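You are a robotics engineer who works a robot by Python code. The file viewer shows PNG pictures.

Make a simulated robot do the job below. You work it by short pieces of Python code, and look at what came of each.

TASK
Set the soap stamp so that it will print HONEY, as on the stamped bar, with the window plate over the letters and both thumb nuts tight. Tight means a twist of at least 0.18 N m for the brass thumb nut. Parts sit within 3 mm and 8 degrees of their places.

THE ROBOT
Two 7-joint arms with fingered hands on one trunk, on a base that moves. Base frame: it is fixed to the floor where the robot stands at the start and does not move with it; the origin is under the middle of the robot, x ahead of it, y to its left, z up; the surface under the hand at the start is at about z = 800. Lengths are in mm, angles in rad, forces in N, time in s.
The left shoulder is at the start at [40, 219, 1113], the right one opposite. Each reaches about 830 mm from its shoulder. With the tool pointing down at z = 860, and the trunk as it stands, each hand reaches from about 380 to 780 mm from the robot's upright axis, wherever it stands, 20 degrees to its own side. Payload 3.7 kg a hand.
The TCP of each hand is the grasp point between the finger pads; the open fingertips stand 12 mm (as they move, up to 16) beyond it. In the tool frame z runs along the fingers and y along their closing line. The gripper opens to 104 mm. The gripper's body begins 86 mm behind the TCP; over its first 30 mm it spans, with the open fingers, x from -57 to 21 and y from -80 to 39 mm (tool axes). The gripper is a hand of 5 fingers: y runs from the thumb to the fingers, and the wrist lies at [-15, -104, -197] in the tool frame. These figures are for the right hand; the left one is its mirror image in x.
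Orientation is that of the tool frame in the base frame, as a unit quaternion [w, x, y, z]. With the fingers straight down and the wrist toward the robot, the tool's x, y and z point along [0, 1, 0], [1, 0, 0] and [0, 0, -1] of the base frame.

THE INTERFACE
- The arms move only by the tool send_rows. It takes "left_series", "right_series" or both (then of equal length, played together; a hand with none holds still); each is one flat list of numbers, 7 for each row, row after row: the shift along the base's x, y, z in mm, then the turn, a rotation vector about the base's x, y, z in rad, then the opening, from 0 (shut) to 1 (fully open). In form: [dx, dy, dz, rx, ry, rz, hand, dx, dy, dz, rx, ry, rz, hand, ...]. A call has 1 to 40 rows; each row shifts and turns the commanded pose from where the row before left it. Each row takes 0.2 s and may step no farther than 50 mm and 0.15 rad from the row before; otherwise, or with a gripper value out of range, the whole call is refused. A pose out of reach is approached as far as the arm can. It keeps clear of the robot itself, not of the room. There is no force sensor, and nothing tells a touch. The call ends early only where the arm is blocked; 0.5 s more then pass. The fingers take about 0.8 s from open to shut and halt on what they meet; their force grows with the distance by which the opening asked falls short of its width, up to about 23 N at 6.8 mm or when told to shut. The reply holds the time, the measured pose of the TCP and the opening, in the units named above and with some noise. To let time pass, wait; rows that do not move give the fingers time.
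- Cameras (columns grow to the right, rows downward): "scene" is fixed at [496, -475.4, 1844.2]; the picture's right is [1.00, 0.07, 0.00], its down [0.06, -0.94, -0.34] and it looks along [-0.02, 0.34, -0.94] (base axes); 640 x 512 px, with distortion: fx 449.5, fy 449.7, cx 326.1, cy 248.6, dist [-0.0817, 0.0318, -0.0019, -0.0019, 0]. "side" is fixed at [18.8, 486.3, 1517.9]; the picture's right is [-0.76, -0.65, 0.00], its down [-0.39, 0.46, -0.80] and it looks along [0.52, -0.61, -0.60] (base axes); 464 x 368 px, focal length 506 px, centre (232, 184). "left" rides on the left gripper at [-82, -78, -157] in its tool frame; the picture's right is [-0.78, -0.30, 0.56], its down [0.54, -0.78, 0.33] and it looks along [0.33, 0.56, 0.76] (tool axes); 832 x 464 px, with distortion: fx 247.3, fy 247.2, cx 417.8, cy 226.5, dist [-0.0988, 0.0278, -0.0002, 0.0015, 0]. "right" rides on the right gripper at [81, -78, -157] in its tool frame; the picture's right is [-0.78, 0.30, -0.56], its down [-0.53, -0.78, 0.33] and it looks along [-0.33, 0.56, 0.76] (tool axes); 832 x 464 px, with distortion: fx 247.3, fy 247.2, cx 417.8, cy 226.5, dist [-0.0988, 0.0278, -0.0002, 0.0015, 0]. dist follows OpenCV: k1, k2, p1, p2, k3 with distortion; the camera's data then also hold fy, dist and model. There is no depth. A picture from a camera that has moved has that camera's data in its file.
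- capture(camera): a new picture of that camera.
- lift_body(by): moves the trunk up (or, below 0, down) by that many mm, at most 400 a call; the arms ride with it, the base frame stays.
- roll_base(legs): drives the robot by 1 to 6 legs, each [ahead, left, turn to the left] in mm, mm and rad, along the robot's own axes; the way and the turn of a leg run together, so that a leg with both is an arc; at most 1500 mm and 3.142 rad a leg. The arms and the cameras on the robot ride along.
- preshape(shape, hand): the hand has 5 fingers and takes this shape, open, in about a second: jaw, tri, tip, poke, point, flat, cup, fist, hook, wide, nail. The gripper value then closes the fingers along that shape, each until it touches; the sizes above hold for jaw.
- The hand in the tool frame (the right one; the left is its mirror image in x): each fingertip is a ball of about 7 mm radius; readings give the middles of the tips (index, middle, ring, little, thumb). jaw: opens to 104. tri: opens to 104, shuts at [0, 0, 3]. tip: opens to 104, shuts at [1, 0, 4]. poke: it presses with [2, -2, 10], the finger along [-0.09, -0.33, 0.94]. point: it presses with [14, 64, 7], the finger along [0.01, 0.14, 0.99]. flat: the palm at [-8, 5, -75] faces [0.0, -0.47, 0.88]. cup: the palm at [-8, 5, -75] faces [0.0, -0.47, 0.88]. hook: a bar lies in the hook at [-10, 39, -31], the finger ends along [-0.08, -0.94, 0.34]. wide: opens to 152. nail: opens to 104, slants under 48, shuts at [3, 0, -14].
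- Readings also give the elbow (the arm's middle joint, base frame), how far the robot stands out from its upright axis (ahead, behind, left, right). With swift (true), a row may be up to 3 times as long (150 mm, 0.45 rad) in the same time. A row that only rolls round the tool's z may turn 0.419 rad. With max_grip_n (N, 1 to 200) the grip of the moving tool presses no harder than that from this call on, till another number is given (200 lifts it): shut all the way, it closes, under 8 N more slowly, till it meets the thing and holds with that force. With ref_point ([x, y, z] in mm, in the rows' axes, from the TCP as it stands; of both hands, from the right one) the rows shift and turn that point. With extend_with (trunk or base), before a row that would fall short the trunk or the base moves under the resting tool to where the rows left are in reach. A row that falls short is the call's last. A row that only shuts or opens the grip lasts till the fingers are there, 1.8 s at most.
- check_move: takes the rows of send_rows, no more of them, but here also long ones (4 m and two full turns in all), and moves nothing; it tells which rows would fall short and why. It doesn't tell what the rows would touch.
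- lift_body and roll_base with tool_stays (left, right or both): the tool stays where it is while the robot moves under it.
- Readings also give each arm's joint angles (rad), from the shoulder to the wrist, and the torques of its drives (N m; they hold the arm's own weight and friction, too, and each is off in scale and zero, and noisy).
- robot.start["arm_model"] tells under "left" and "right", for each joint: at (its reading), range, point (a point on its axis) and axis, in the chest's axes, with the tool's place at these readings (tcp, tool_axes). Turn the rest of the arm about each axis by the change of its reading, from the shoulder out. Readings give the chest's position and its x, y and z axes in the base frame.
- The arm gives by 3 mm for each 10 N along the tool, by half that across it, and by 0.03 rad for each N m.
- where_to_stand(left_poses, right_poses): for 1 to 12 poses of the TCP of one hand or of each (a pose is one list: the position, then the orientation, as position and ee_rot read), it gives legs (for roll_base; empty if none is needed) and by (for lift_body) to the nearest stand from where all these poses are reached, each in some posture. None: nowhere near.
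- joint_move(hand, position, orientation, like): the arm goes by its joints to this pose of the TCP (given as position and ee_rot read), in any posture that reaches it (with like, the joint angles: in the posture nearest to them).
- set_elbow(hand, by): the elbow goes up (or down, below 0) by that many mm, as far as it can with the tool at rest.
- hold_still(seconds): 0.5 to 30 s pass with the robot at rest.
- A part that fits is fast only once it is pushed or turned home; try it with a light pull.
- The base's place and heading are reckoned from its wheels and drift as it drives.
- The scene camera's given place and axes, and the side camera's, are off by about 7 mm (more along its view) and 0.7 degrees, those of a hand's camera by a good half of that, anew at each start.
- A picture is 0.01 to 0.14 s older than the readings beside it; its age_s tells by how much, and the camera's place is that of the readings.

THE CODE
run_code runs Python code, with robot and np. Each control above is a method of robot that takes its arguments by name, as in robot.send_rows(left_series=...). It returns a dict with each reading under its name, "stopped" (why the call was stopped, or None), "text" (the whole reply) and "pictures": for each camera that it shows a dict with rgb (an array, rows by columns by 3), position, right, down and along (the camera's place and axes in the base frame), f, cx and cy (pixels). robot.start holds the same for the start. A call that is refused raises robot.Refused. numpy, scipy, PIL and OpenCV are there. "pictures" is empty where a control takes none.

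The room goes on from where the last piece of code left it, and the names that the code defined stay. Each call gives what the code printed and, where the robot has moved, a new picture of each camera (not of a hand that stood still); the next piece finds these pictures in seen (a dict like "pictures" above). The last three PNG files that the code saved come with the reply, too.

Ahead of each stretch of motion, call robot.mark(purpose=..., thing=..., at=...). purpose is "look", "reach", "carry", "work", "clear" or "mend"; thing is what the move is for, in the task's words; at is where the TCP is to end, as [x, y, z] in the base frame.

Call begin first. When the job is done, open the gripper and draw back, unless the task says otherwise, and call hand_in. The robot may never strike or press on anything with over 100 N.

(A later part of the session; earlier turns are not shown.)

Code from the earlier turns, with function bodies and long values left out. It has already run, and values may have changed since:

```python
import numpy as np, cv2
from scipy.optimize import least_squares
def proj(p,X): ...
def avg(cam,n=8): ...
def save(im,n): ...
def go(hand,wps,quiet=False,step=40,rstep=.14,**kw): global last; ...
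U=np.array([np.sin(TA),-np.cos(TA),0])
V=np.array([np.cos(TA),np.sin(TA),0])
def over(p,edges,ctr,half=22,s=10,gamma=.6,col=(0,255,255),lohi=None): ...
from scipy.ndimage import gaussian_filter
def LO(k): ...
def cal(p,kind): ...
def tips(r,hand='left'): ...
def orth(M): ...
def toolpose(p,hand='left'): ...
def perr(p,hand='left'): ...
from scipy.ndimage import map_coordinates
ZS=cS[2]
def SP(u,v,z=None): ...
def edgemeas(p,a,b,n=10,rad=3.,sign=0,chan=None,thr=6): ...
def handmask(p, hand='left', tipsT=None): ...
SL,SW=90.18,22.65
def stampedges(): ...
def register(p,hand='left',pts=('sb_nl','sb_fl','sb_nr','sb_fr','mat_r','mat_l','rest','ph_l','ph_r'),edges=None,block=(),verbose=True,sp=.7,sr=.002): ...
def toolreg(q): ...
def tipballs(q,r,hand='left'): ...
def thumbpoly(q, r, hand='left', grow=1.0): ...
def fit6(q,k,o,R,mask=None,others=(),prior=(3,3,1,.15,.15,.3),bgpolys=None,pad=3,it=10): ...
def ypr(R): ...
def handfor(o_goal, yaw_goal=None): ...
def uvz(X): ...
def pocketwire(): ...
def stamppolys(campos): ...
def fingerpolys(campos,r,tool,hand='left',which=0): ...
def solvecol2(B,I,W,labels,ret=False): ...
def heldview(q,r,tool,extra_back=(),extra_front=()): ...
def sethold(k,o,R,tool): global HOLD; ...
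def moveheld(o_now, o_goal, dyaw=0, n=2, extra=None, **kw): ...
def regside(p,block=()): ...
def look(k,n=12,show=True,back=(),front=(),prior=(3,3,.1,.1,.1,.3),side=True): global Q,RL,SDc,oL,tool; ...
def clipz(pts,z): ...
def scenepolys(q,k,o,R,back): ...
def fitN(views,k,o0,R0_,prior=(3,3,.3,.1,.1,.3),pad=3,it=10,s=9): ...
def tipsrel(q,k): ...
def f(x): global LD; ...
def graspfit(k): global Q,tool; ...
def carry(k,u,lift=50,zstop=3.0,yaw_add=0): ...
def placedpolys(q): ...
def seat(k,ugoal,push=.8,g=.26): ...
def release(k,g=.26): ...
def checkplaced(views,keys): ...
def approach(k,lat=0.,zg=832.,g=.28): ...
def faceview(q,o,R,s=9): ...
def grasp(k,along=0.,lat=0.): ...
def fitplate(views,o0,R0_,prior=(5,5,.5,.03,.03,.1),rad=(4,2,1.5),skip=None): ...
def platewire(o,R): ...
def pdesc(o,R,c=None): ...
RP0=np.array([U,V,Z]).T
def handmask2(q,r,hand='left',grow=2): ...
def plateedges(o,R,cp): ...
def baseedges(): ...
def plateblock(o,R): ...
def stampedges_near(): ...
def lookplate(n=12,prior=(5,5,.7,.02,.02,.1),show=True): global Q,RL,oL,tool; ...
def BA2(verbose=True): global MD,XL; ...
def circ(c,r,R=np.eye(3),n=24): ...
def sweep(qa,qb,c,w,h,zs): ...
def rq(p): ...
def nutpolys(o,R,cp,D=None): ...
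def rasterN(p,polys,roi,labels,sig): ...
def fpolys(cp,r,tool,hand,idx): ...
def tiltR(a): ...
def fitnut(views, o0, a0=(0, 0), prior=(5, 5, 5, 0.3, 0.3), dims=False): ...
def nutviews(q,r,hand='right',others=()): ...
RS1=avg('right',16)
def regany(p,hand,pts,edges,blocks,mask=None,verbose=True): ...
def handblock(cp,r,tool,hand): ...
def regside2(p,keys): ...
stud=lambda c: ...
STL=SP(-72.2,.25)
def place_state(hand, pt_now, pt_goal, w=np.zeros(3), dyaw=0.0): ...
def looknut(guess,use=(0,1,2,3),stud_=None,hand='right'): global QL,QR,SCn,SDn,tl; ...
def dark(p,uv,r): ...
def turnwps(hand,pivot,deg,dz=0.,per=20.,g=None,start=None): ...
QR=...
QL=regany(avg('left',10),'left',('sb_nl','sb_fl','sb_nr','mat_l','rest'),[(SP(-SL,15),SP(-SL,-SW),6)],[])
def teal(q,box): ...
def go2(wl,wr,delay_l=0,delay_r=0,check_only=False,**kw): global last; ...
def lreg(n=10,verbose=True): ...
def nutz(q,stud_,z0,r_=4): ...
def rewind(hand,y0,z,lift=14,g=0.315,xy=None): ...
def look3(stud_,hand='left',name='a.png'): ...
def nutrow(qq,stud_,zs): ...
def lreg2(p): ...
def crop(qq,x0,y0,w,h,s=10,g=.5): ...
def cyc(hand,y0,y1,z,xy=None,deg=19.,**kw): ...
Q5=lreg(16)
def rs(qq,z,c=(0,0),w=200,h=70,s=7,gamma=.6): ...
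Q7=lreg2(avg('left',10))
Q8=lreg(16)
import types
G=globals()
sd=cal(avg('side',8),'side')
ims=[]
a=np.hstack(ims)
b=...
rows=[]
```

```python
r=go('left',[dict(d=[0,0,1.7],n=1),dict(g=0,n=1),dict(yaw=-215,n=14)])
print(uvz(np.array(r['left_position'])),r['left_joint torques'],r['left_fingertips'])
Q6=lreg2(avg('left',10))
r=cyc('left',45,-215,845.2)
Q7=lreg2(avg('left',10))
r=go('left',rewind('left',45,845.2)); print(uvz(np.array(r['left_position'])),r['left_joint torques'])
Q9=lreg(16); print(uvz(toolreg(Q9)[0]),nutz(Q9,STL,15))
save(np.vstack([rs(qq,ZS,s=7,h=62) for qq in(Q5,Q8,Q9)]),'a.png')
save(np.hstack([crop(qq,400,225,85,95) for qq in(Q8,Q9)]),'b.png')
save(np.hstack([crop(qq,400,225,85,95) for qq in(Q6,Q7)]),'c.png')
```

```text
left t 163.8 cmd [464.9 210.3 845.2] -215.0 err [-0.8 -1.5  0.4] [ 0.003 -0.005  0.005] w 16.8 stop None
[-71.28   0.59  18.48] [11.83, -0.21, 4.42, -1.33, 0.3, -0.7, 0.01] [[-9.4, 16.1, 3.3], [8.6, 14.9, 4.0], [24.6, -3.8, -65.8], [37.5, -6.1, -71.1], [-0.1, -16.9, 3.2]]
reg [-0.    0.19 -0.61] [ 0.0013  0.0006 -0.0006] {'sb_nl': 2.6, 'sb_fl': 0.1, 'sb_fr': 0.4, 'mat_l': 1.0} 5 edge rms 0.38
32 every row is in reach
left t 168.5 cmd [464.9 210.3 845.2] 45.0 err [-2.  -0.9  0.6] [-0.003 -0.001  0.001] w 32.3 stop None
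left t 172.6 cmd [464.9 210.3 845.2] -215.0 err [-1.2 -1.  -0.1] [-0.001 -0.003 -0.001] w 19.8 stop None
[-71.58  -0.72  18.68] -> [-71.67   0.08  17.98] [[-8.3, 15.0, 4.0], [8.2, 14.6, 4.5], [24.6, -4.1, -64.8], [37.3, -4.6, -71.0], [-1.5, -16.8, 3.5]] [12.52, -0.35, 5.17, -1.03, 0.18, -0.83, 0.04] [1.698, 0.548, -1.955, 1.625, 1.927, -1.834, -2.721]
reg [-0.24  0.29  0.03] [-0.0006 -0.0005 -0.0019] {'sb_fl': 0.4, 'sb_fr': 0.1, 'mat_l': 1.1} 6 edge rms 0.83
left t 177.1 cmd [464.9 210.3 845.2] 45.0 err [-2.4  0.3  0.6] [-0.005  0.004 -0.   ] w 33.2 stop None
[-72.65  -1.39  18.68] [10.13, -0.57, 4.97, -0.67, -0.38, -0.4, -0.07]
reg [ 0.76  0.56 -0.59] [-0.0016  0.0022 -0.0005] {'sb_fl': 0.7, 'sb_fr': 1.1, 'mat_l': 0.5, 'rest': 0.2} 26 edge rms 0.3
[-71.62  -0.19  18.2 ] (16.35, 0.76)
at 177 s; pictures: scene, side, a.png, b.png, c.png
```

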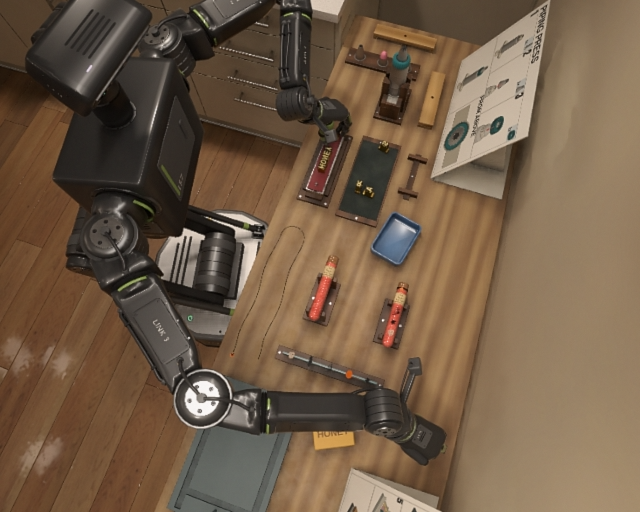

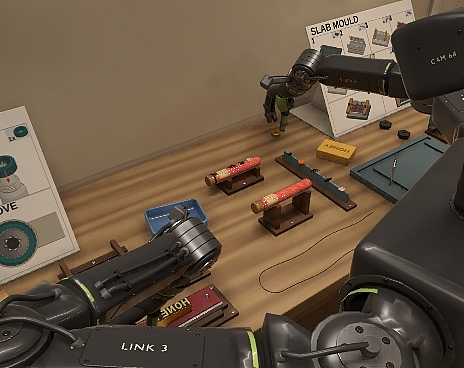

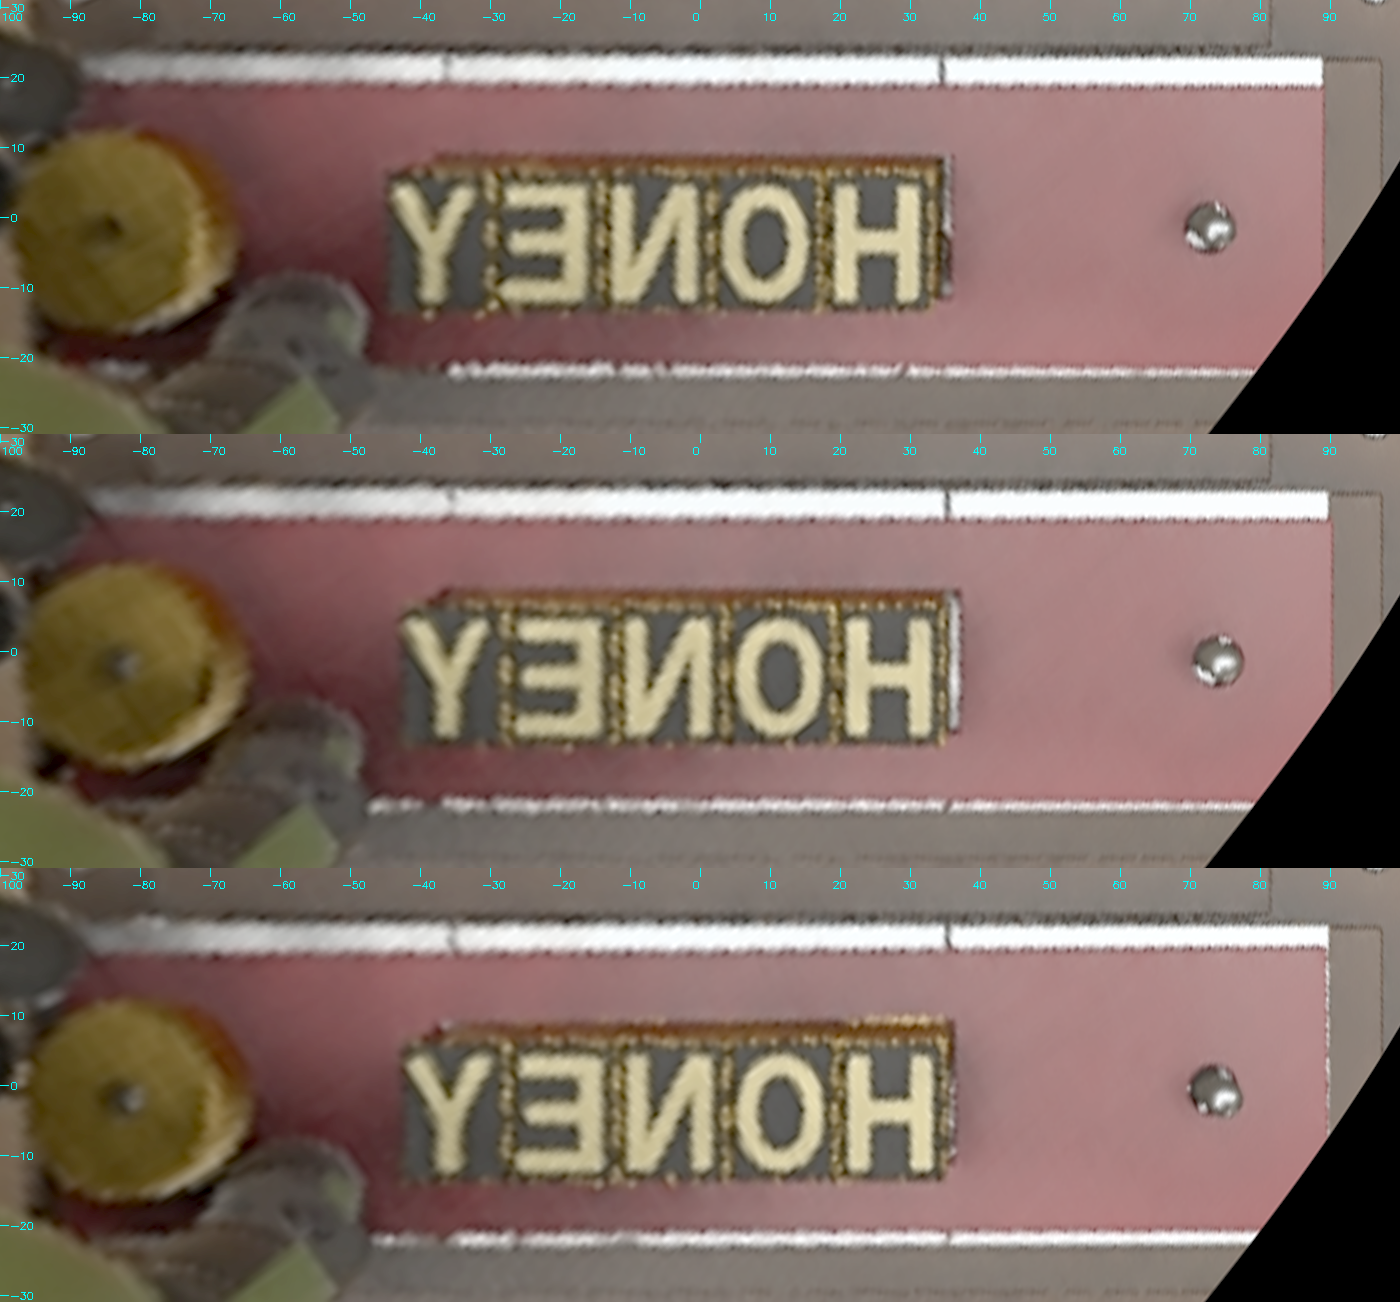

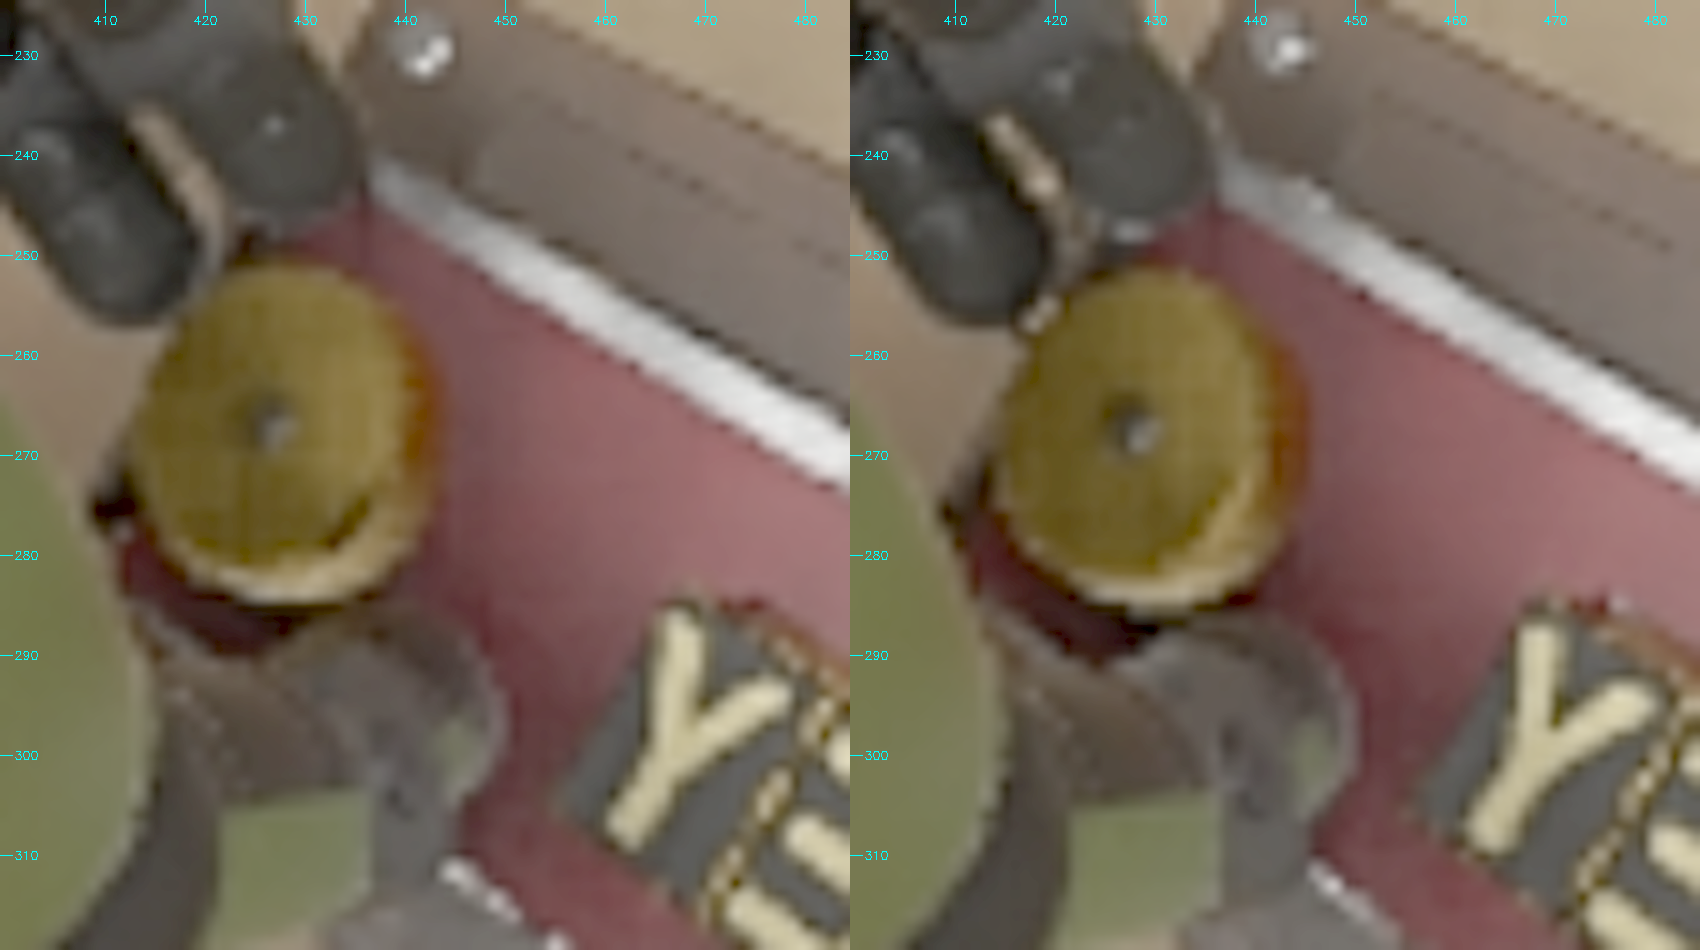

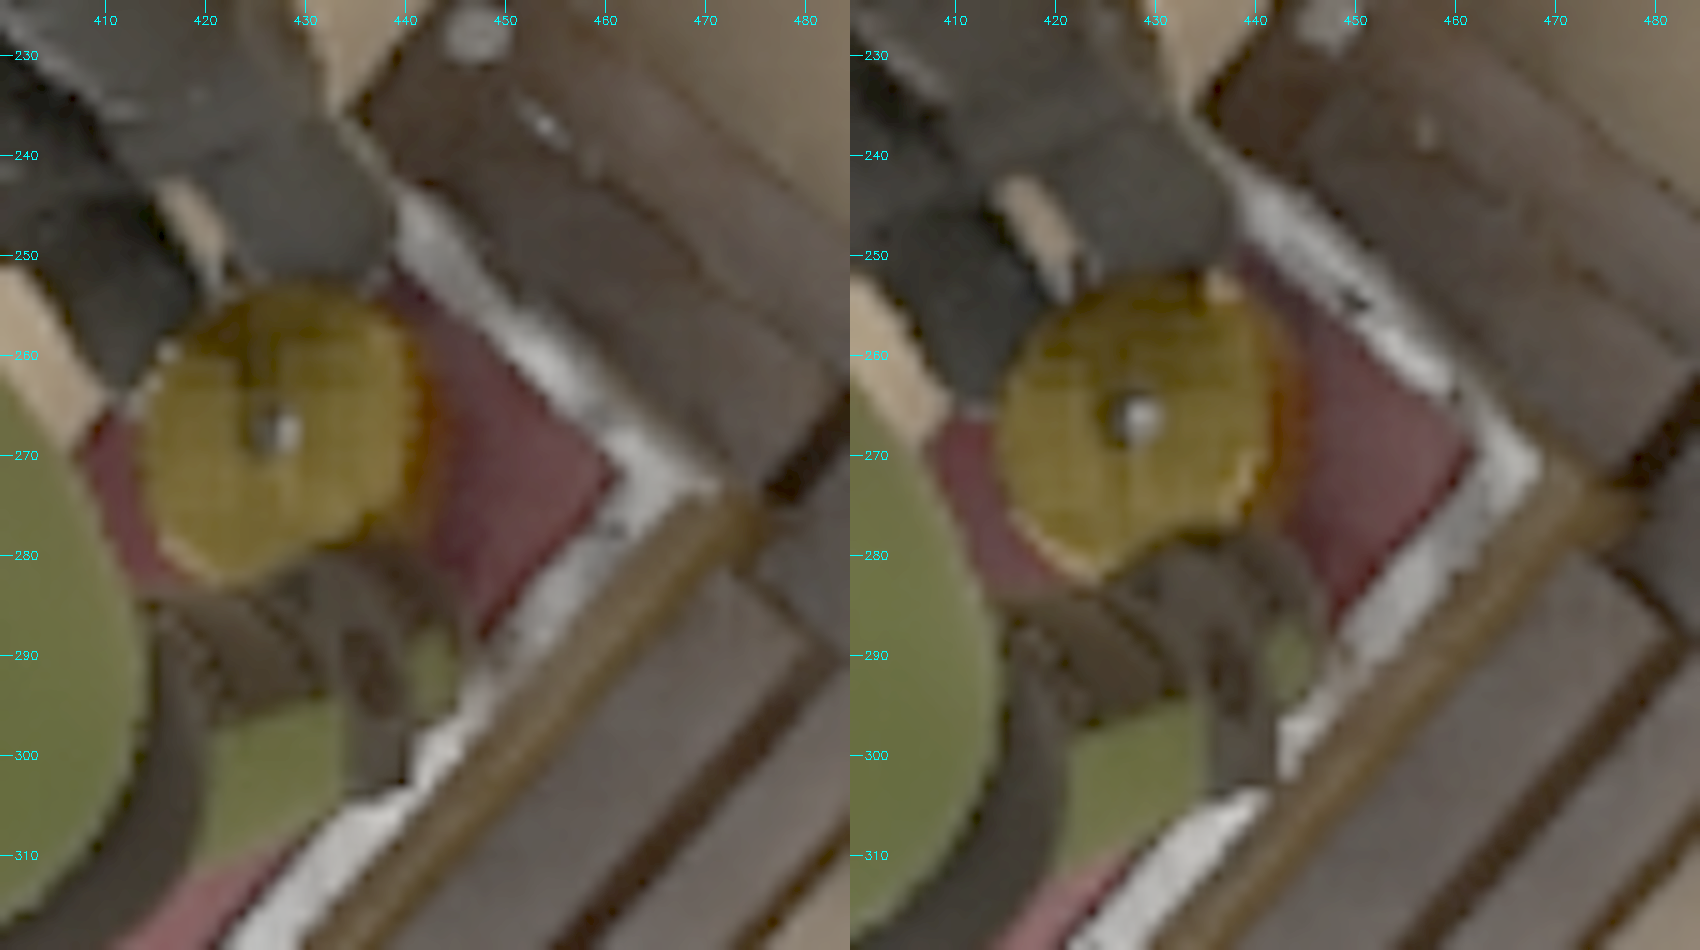

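```python
r=go('left',[dict(g=0,n=1),dict(yaw=-215,n=14)])
print(uvz(np.array(r['left_position'])),r['left_joint torques'],r['left_fingertips'])
Q6=lreg2(avg('left',10))
r=cyc('left',45,-215,845.2)
Q7=lreg2(avg('left',10))
r=go('left',rewind('left',45,845.2)); print(uvz(np.array(r['left_position'])),r['left_joint torques'])
Q10=lreg(16); print(uvz(toolreg(Q10)[0]))
save(np.vstack([rs(qq,ZS,s=7,h=62) for qq in(Q8,Q9,Q10)]),'a.png')
save(np.hstack([crop(qq,400,225,85,95) for qq in(Q9,Q10)]),'b.png')
save(np.hstack([crop(qq,400,225,85,95) for qq in(Q6,Q7)]),'c.png')
```

```text
left t 181.5 cmd [464.9 210.3 845.2] -215.0 err [-2.3 -1.   0.8] [-0.003  0.001  0.003] w 18.5 stop None
[-71.41  -0.99  18.88] [12.9, 0.21, 4.97, -1.47, -0.43, -0.78, 0.0] [[-9.4, 17.3, 3.6], [8.5, 14.9, 3.9], [24.5, -3.9, -66.5], [36.7, -6.5, -70.5], [-0.1, -17.9, 2.4]]
reg [-0.2   0.91 -0.09] [-0.0001 -0.0003 -0.0018] {'sb_nl': 0.4, 'sb_fl': 0.0, 'sb_fr': 0.1, 'mat_l': 0.9} 5 edge rms 0.32
32 every row is in reach
left t 186.1 cmd [464.9 210.3 845.2] 45.0 err [-1.2 -1.1  0.5] [0.    0.    0.001] w 33.7 stop None
left t 190.6 cmd [464.9 210.3 845.2] -215.0 err [-1.6 -1.5  0.4] [-0.001  0.002 -0.002] w 18.9 stop None
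[-71.57   0.1   18.58] -> [-71.09  -0.19  18.48] [[-9.5, 16.3, 3.6], [8.9, 15.4, 3.9], [25.1, -4.1, -65.9], [36.9, -5.8, -69.7], [-0.3, -18.2, 3.2]] [13.38, 0.58, 5.47, -0.84, 0.14, -0.89, 0.02] [1.695, 0.559, -1.916, 1.63, 1.929, -1.876, -2.71]
reg [ 0.17 -0.01  0.27] [-0.0007  0.0002 -0.001 ] {'sb_fl': 0.6, 'sb_fr': 0.2, 'mat_l': 1.3} 6 edge rms 0.53
left t 195.0 cmd [464.9 210.3 845.2] 45.0 err [-1.  -1.1  0.5] [-0.003 -0.003 -0.   ] w 33.1 stop None
[-71.62   0.3   18.58] [10.46, 0.06, 5.12, -0.14, -0.58, -0.48, -0.05]
reg [ 1.08 -0.18 -0.65] [-0.0017  0.0013 -0.0012] {'sb_fl': 0.9, 'sb_fr': 1.1, 'mat_l': 0.5, 'rest': 0.5} 29 edge rms 0.27
[-71.14   0.59  18.09]
at 195 s; pictures: scene, side, a.png, b.png, c.png
```

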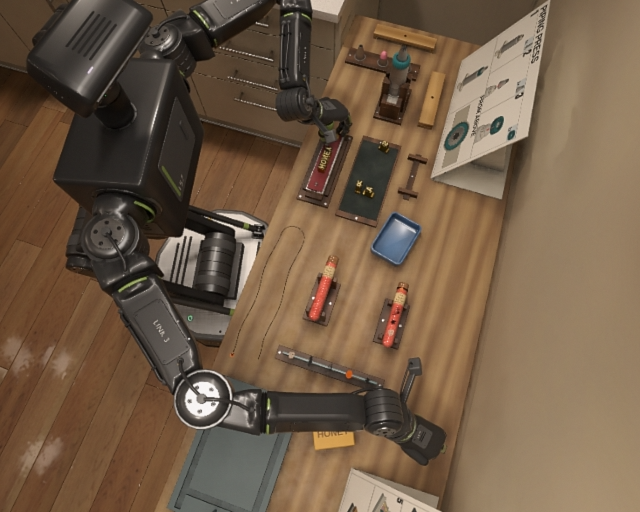

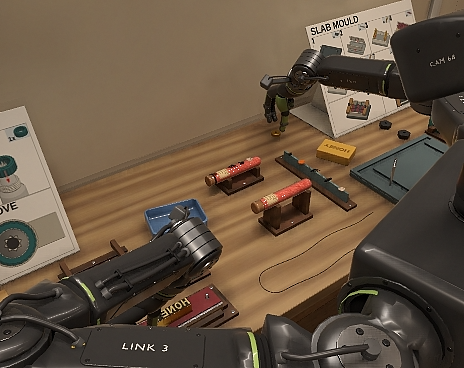

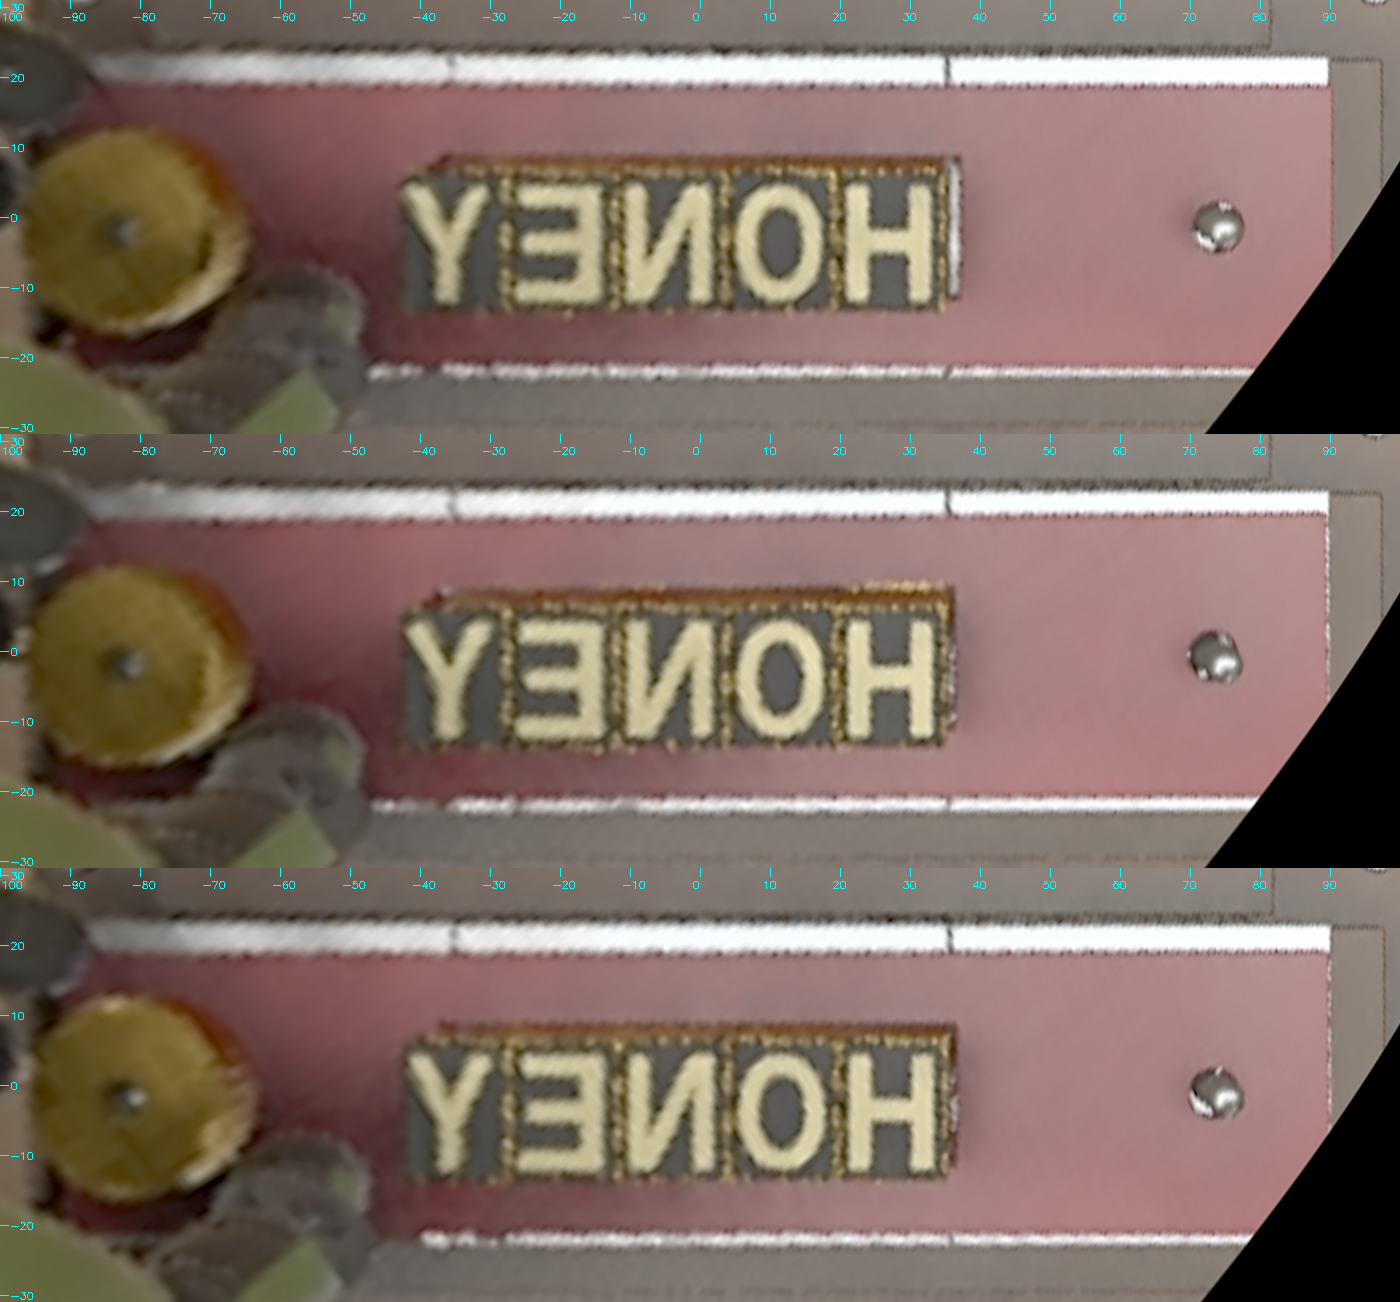

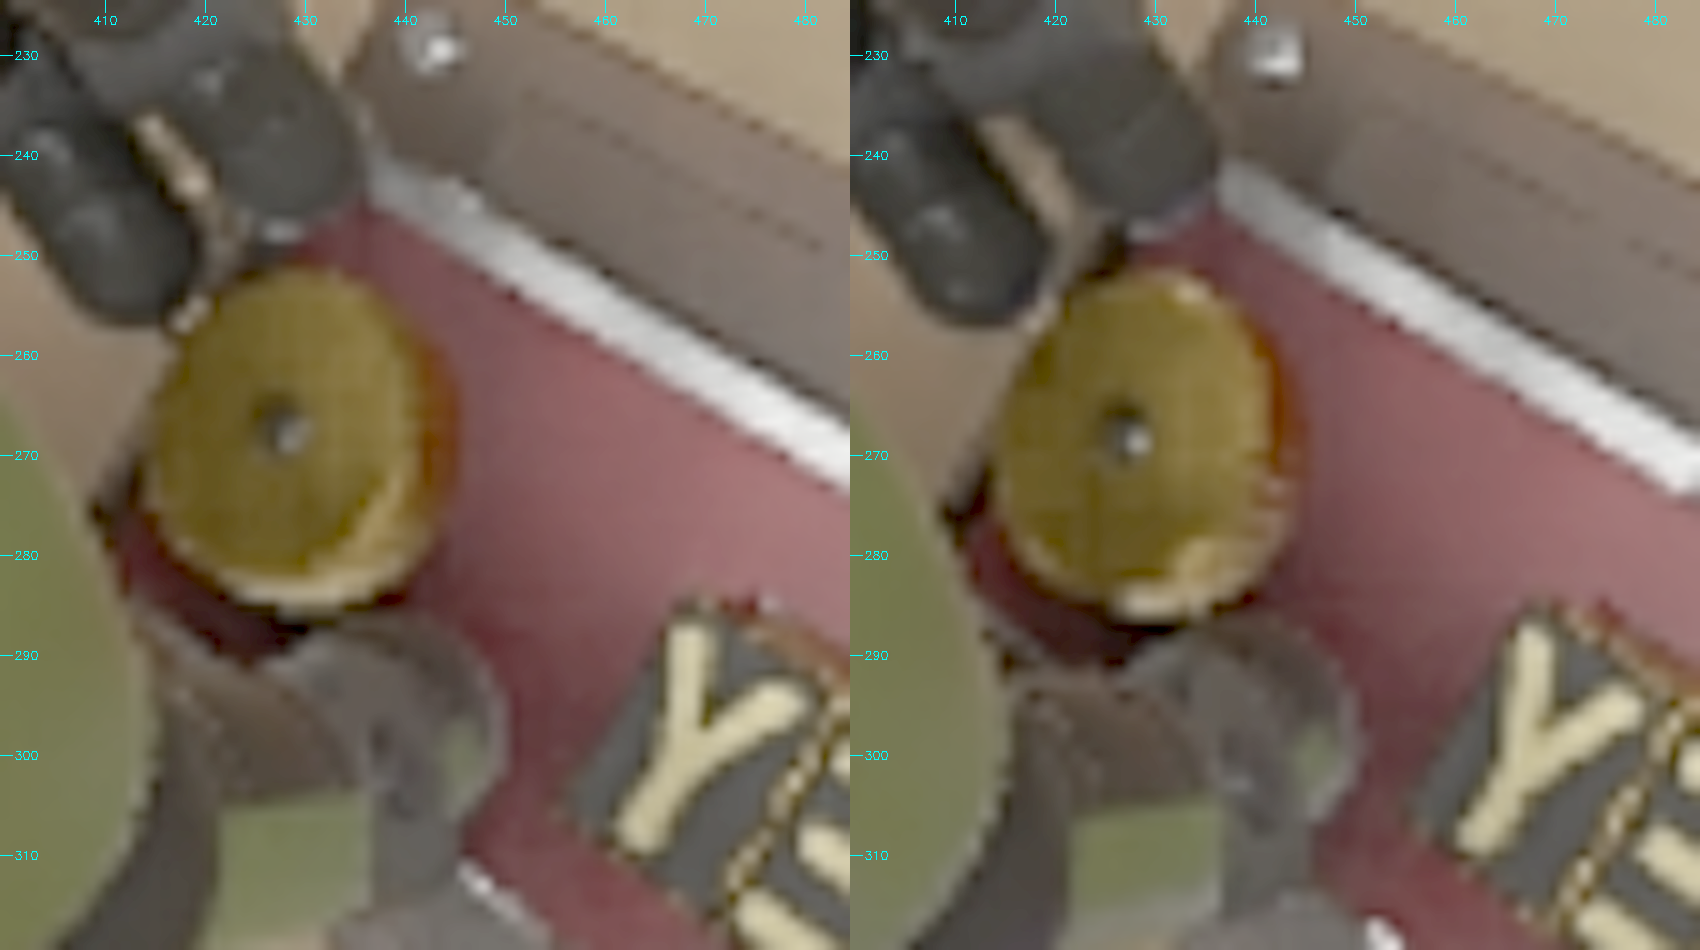

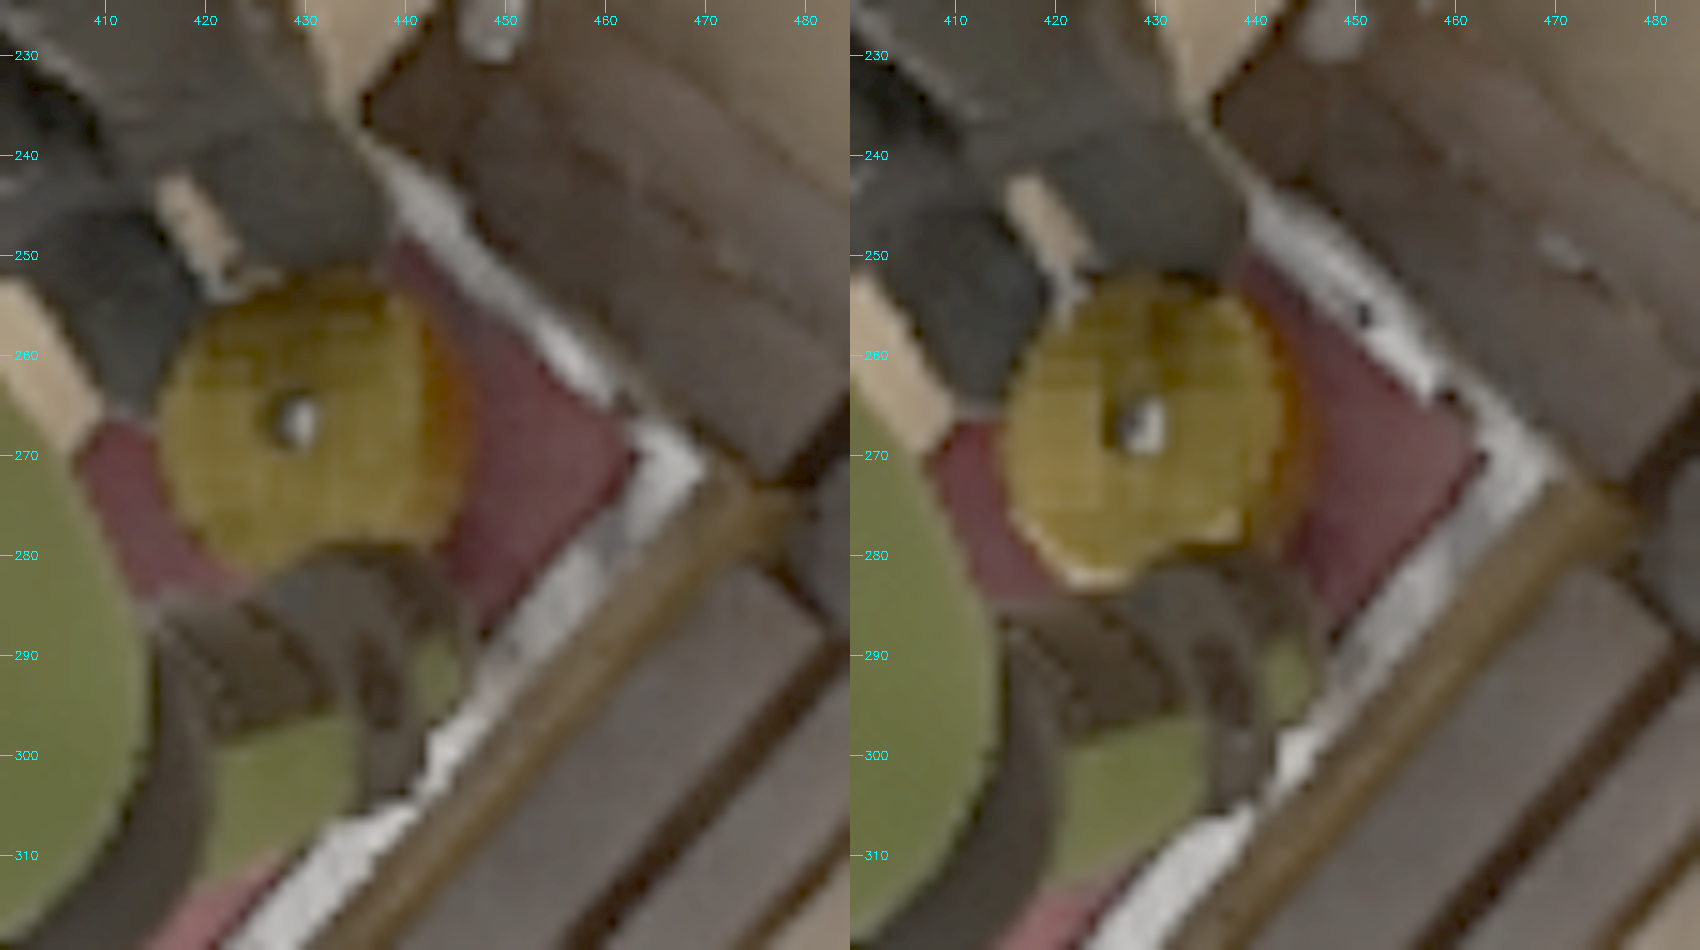

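```python
def tickpos(qq,u0):
    us=np.arange(u0-3,u0+3,.05); vs=np.linspace(20.3,22.,8)
    P=np.array([[SP(u,v) for u in us] for v in vs]); uv=proj(qq,P).astype(np.float32)
    g=cv2.remap(qq['rgb'].astype(np.float32).sum(2),uv[...,0],uv[...,1],cv2.INTER_CUBIC).mean(0)
    w=np.clip(np.percentile(g,60)-g,0,None)**2; return (w*us).sum()/w.sum()
def nutsil(qq,st,z0=15.,angs=None,ret=False):
    # radial edges of the yellow outline
    f_=qq['rgb'].astype(np.float32); yel=(f_[...,1]-f_[...,2])/(f_.sum(2)+20)
    def hull(x):
        c=st+x[0]*V+[0,0,x[1]]; a=np.linspace(0,2*np.pi,90,endpoint=False); ring=np.c_[np.cos(a),np.sin(a),0*a]*x[2]
        return cv2.convexHull(proj(qq,np.vstack([c+ring-[0,0,1.1],c+ring-[0,0,6.6]])).astype(np.float32))[:,0]
    x=np.array([0,z0,13.1]); H=hull(x); c=H.mean(0); pts=[]
    for a in np.radians(np.arange(0,360,6)):
        d=np.array([np.cos(a),np.sin(a)]); t=np.arange(8,22,.05); P=c+t[:,None]*d
        ins=np.array([cv2.pointPolygonTest(H,tuple(map(float,p_)),True) for p_ in P]); t0=t[np.abs(ins).argmin()]
        tt=np.arange(t0-3,t0+3,.05); P=c+tt[:,None]*d; gch=map_coordinates(f_[...,1]-f_[...,2],[P[:,1],P[:,0]],order=3); dg=-np.gradient(gaussian_filter(gch,8),tt); i=dg.argmax()
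        if 10<i<len(tt)-10 and dg[i]>4: pts.append(P[i])
    pts=np.array(pts)
    s=least_squares(lambda x:[cv2.pointPolygonTest(hull(x),tuple(map(float,p_)),True) for p_ in pts],x,loss='cauchy',f_scale=.3,diff_step=None,x_scale=1,jac=lambda x:np.array([(np.array([cv2.pointPolygonTest(hull(x+e*.1),tuple(map(float,p_)),True) for p_ in pts])-np.array([cv2.pointPolygonTest(hull(x-e*.1),tuple(map(float,p_)),True) for p_ in pts]))/.2 for e in np.eye(3)]).T)
    return s.x,len(pts)
for nm in('Qg','Q3','Q5','Q8','Q9','Q10'):
    qq=G[nm]; t1,t2=tickpos(qq,-35.4),tickpos(qq,35.4); du=(t1+35.4)
    x,n=nutsil(qq,STL+du*U,16); print(nm,round(t1,2),round(t2,2),x.round(2),n)
```

```text
Qg -35.71 35.06 [ 0.11 18.6  13.15] 47
Q3 -35.41 35.42 [ 0.01 18.23 13.16] 48
Q5 -36.13 34.56 [-0.25 17.29 13.19] 53
Q8 -35.44 35.35 [-0.25 16.73 13.11] 53
Q9 -35.39 35.38 [-0.33 15.83 13.09] 53
Q10 -35.16 35.69 [-0.17 15.47 13.31] 52
at 195 s; pictures: none, as the robot has not moved
```

```python
HIST=[]
def meas(nm='a.png',st=STL):
    qq=lreg(14,verbose=False); t1=tickpos(qq,-35.4); x,n=nutsil(qq,st+(t1+35.4)*U,15); print('nut',x.round(2),n); HIST.append(qq)
    save(np.vstack([rs(c,ZS,s=7,h=62) for c in([Q10]+HIST)[-2:]]),nm); return qq
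def endinfo(r,h='left'): print('  end',uvz(np.array(r[h+'_position'])),r[h+'_joint torques'],[r[h+'_fingertips'][i] for i in(0,1,4)])
r=go('left',[dict(g=0,n=1),dict(yaw=-215,n=14)]); endinfo(r)
Q6=lreg2(avg('left',10))
r=cyc('left',45,-215,845.2)
Q7=lreg2(avg('left',10))
r=go('left',rewind('left',45,845.2)); endinfo(r)
meas()
save(np.hstack([crop(qq,400,225,85,95) for qq in(Q6,Q7)]),'c.png')
```

```text
left t 199.5 cmd [464.9 210.3 845.2] -215.0 err [-0.5 -0.5  1.6] [-0.002 -0.001 -0.004] w 17.3 stop None
  end [-72.32   0.64  19.68] [12.98, 0.96, 4.5, -1.71, -0.51, -0.3, 0.01] [[-8.7, 16.5, 4.3], [8.9, 13.3, 4.1], [-0.2, -18.7, 3.5]]
reg [-0.11  0.58  0.2 ] [ 0.0005 -0.0003 -0.0028] {'sb_nl': 1.5, 'sb_fl': 0.3, 'sb_fr': 0.4, 'mat_l': 1.7} 3 edge rms 0.31
32 every row is in reach
left t 203.9 cmd [464.9 210.3 845.2] 45.0 err [-0.4 -0.3  1.7] [-0.006 -0.004 -0.   ] w 32.6 stop None
left t 208.0 cmd [464.9 210.3 845.2] -215.0 err [-2.6 -1.8  0.5] [-0.007  0.005 -0.001] w 17.6 stop None
[-72.54   0.69  19.78] -> [-70.56  -1.09  18.58] [[-9.1, 16.9, 3.2], [9.1, 14.3, 3.1], [25.3, -3.8, -65.1], [37.5, -4.9, -71.7], [1.9, -16.6, 3.1]] [12.86, 0.64, 3.97, -1.49, -0.77, -0.7, 0.09] [1.705, 0.559, -1.922, 1.628, 1.943, -1.874, -2.717]
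reg [-0.44 -0.14  0.31] [ 0.0006 -0.0012 -0.0028] {'sb_fl': 0.6, 'sb_fr': 0.2, 'mat_l': 1.4} 4 edge rms 0.5
left t 212.3 cmd [464.9 210.3 845.2] 45.0 err [-1.3 -0.2  1.6] [-0.001 -0.002 -0.005] w 35.0 stop None
  end [-72.42  -0.2   19.68] [9.99, -0.85, 4.93, -0.25, -0.44, -0.49, -0.08] [[-8.9, 23.4, 4.5], [8.6, 24.0, 2.7], [1.0, -23.9, 3.1]]
nut [-0.46 15.63 13.1 ] 49
at 212 s; pictures: scene, side, a.png, c.png
```

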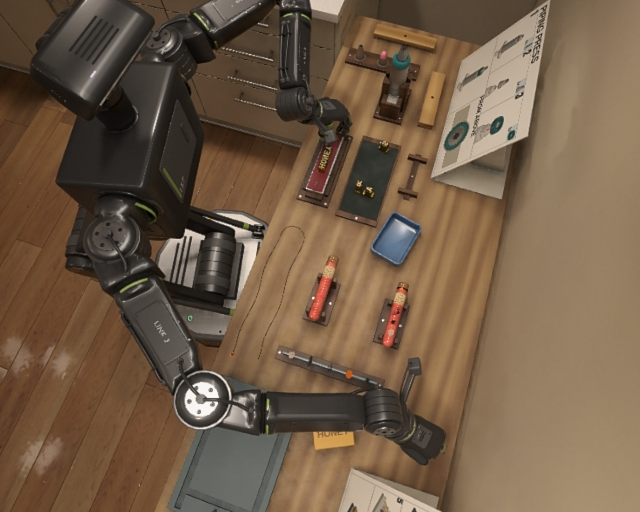

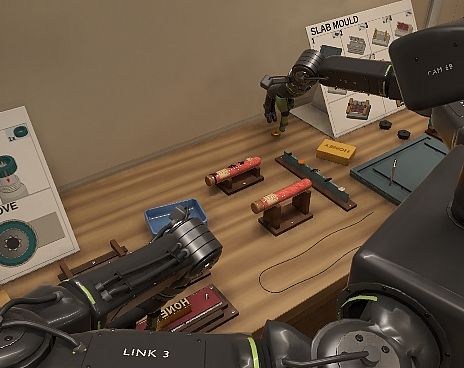

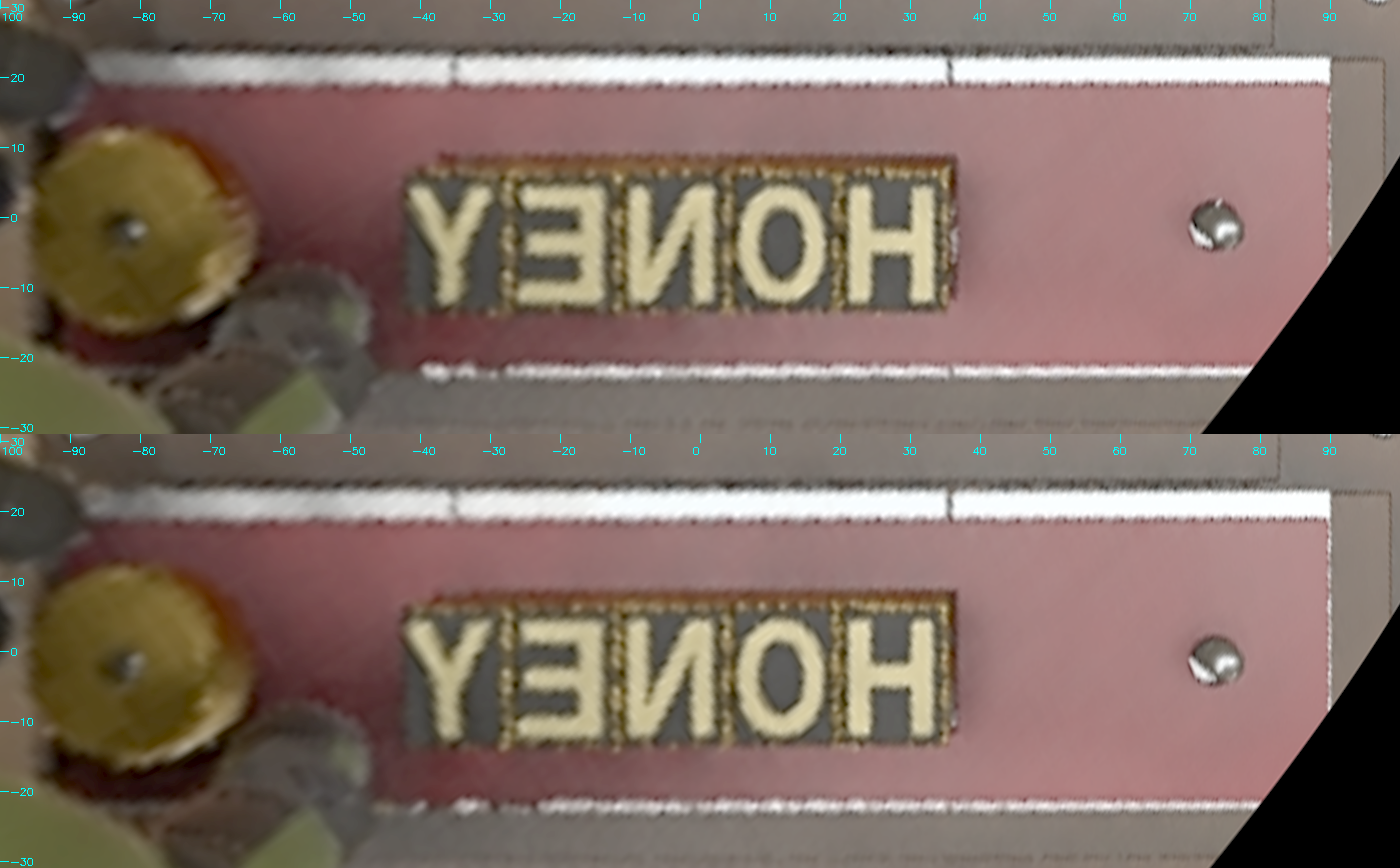

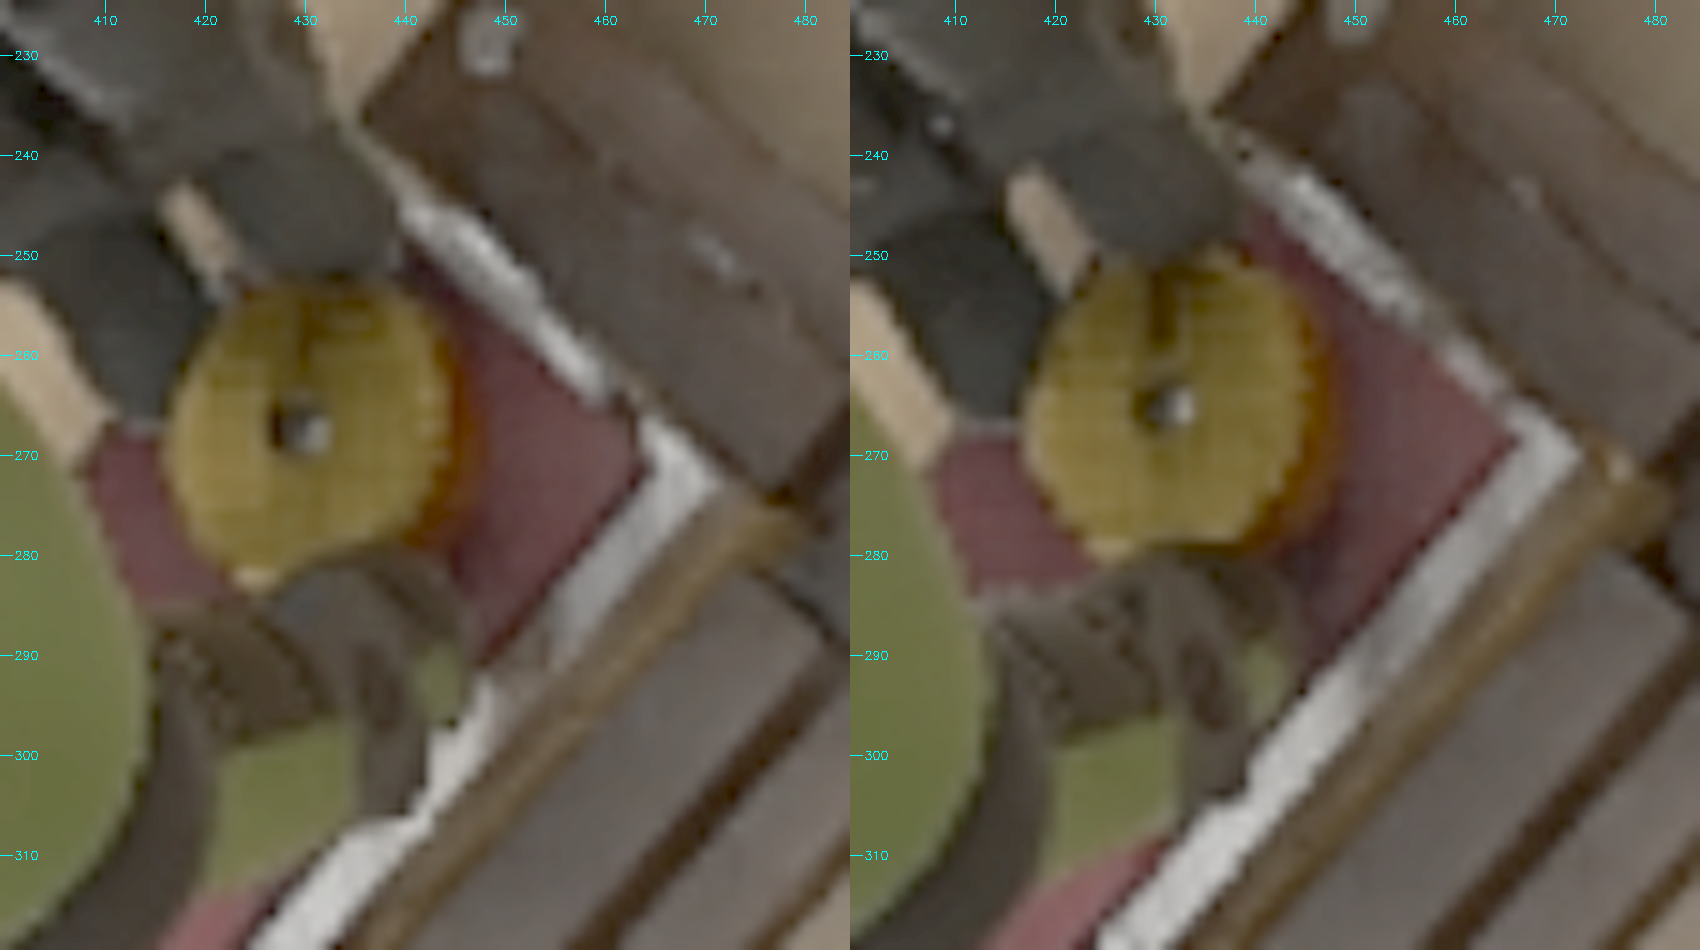

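```python
Q11=lreg(30)
def rs2(qq,z=15.,s=14): 
    t1=tickpos(qq,-35.4); return rs(qq,ZS+z,c=(-68+t1+35.4,0),w=40,h=40,s=s,gamma=.55)
save(np.vstack([np.hstack([rs2(c) for c in(Q5,Q8,Q9)]),np.hstack([rs2(c) for c in(Q10,HIST[0],Q11)])]),'a.png')
t1=tickpos(Q11,-35.4); print(nutsil(Q11,STL+(t1+35.4)*U,15))
sd=cal(avg('side',8),'side'); sc=cal(avg('scene',12),'scene')
save(np.hstack([over(sd,[],SP(0,0,ZS+10),half=(55,45),s=8,gamma=.6),over(sc,[],SP(-20,0,ZS+10),half=(45,45),s=8,gamma=.6)]),'b.png')
save(Q11['rgb'],'c.png')
```

```text
reg [ 0.3  -0.16  0.78] [-0.0036  0.0044 -0.0034] {'sb_fl': 1.5, 'mat_l': 0.8, 'rest': 0.5} 28 edge rms 0.29
(array([-0.4752672 , 15.68434243, 13.11416098]), 50)
at 212 s; pictures: a.png, b.png, c.png
```

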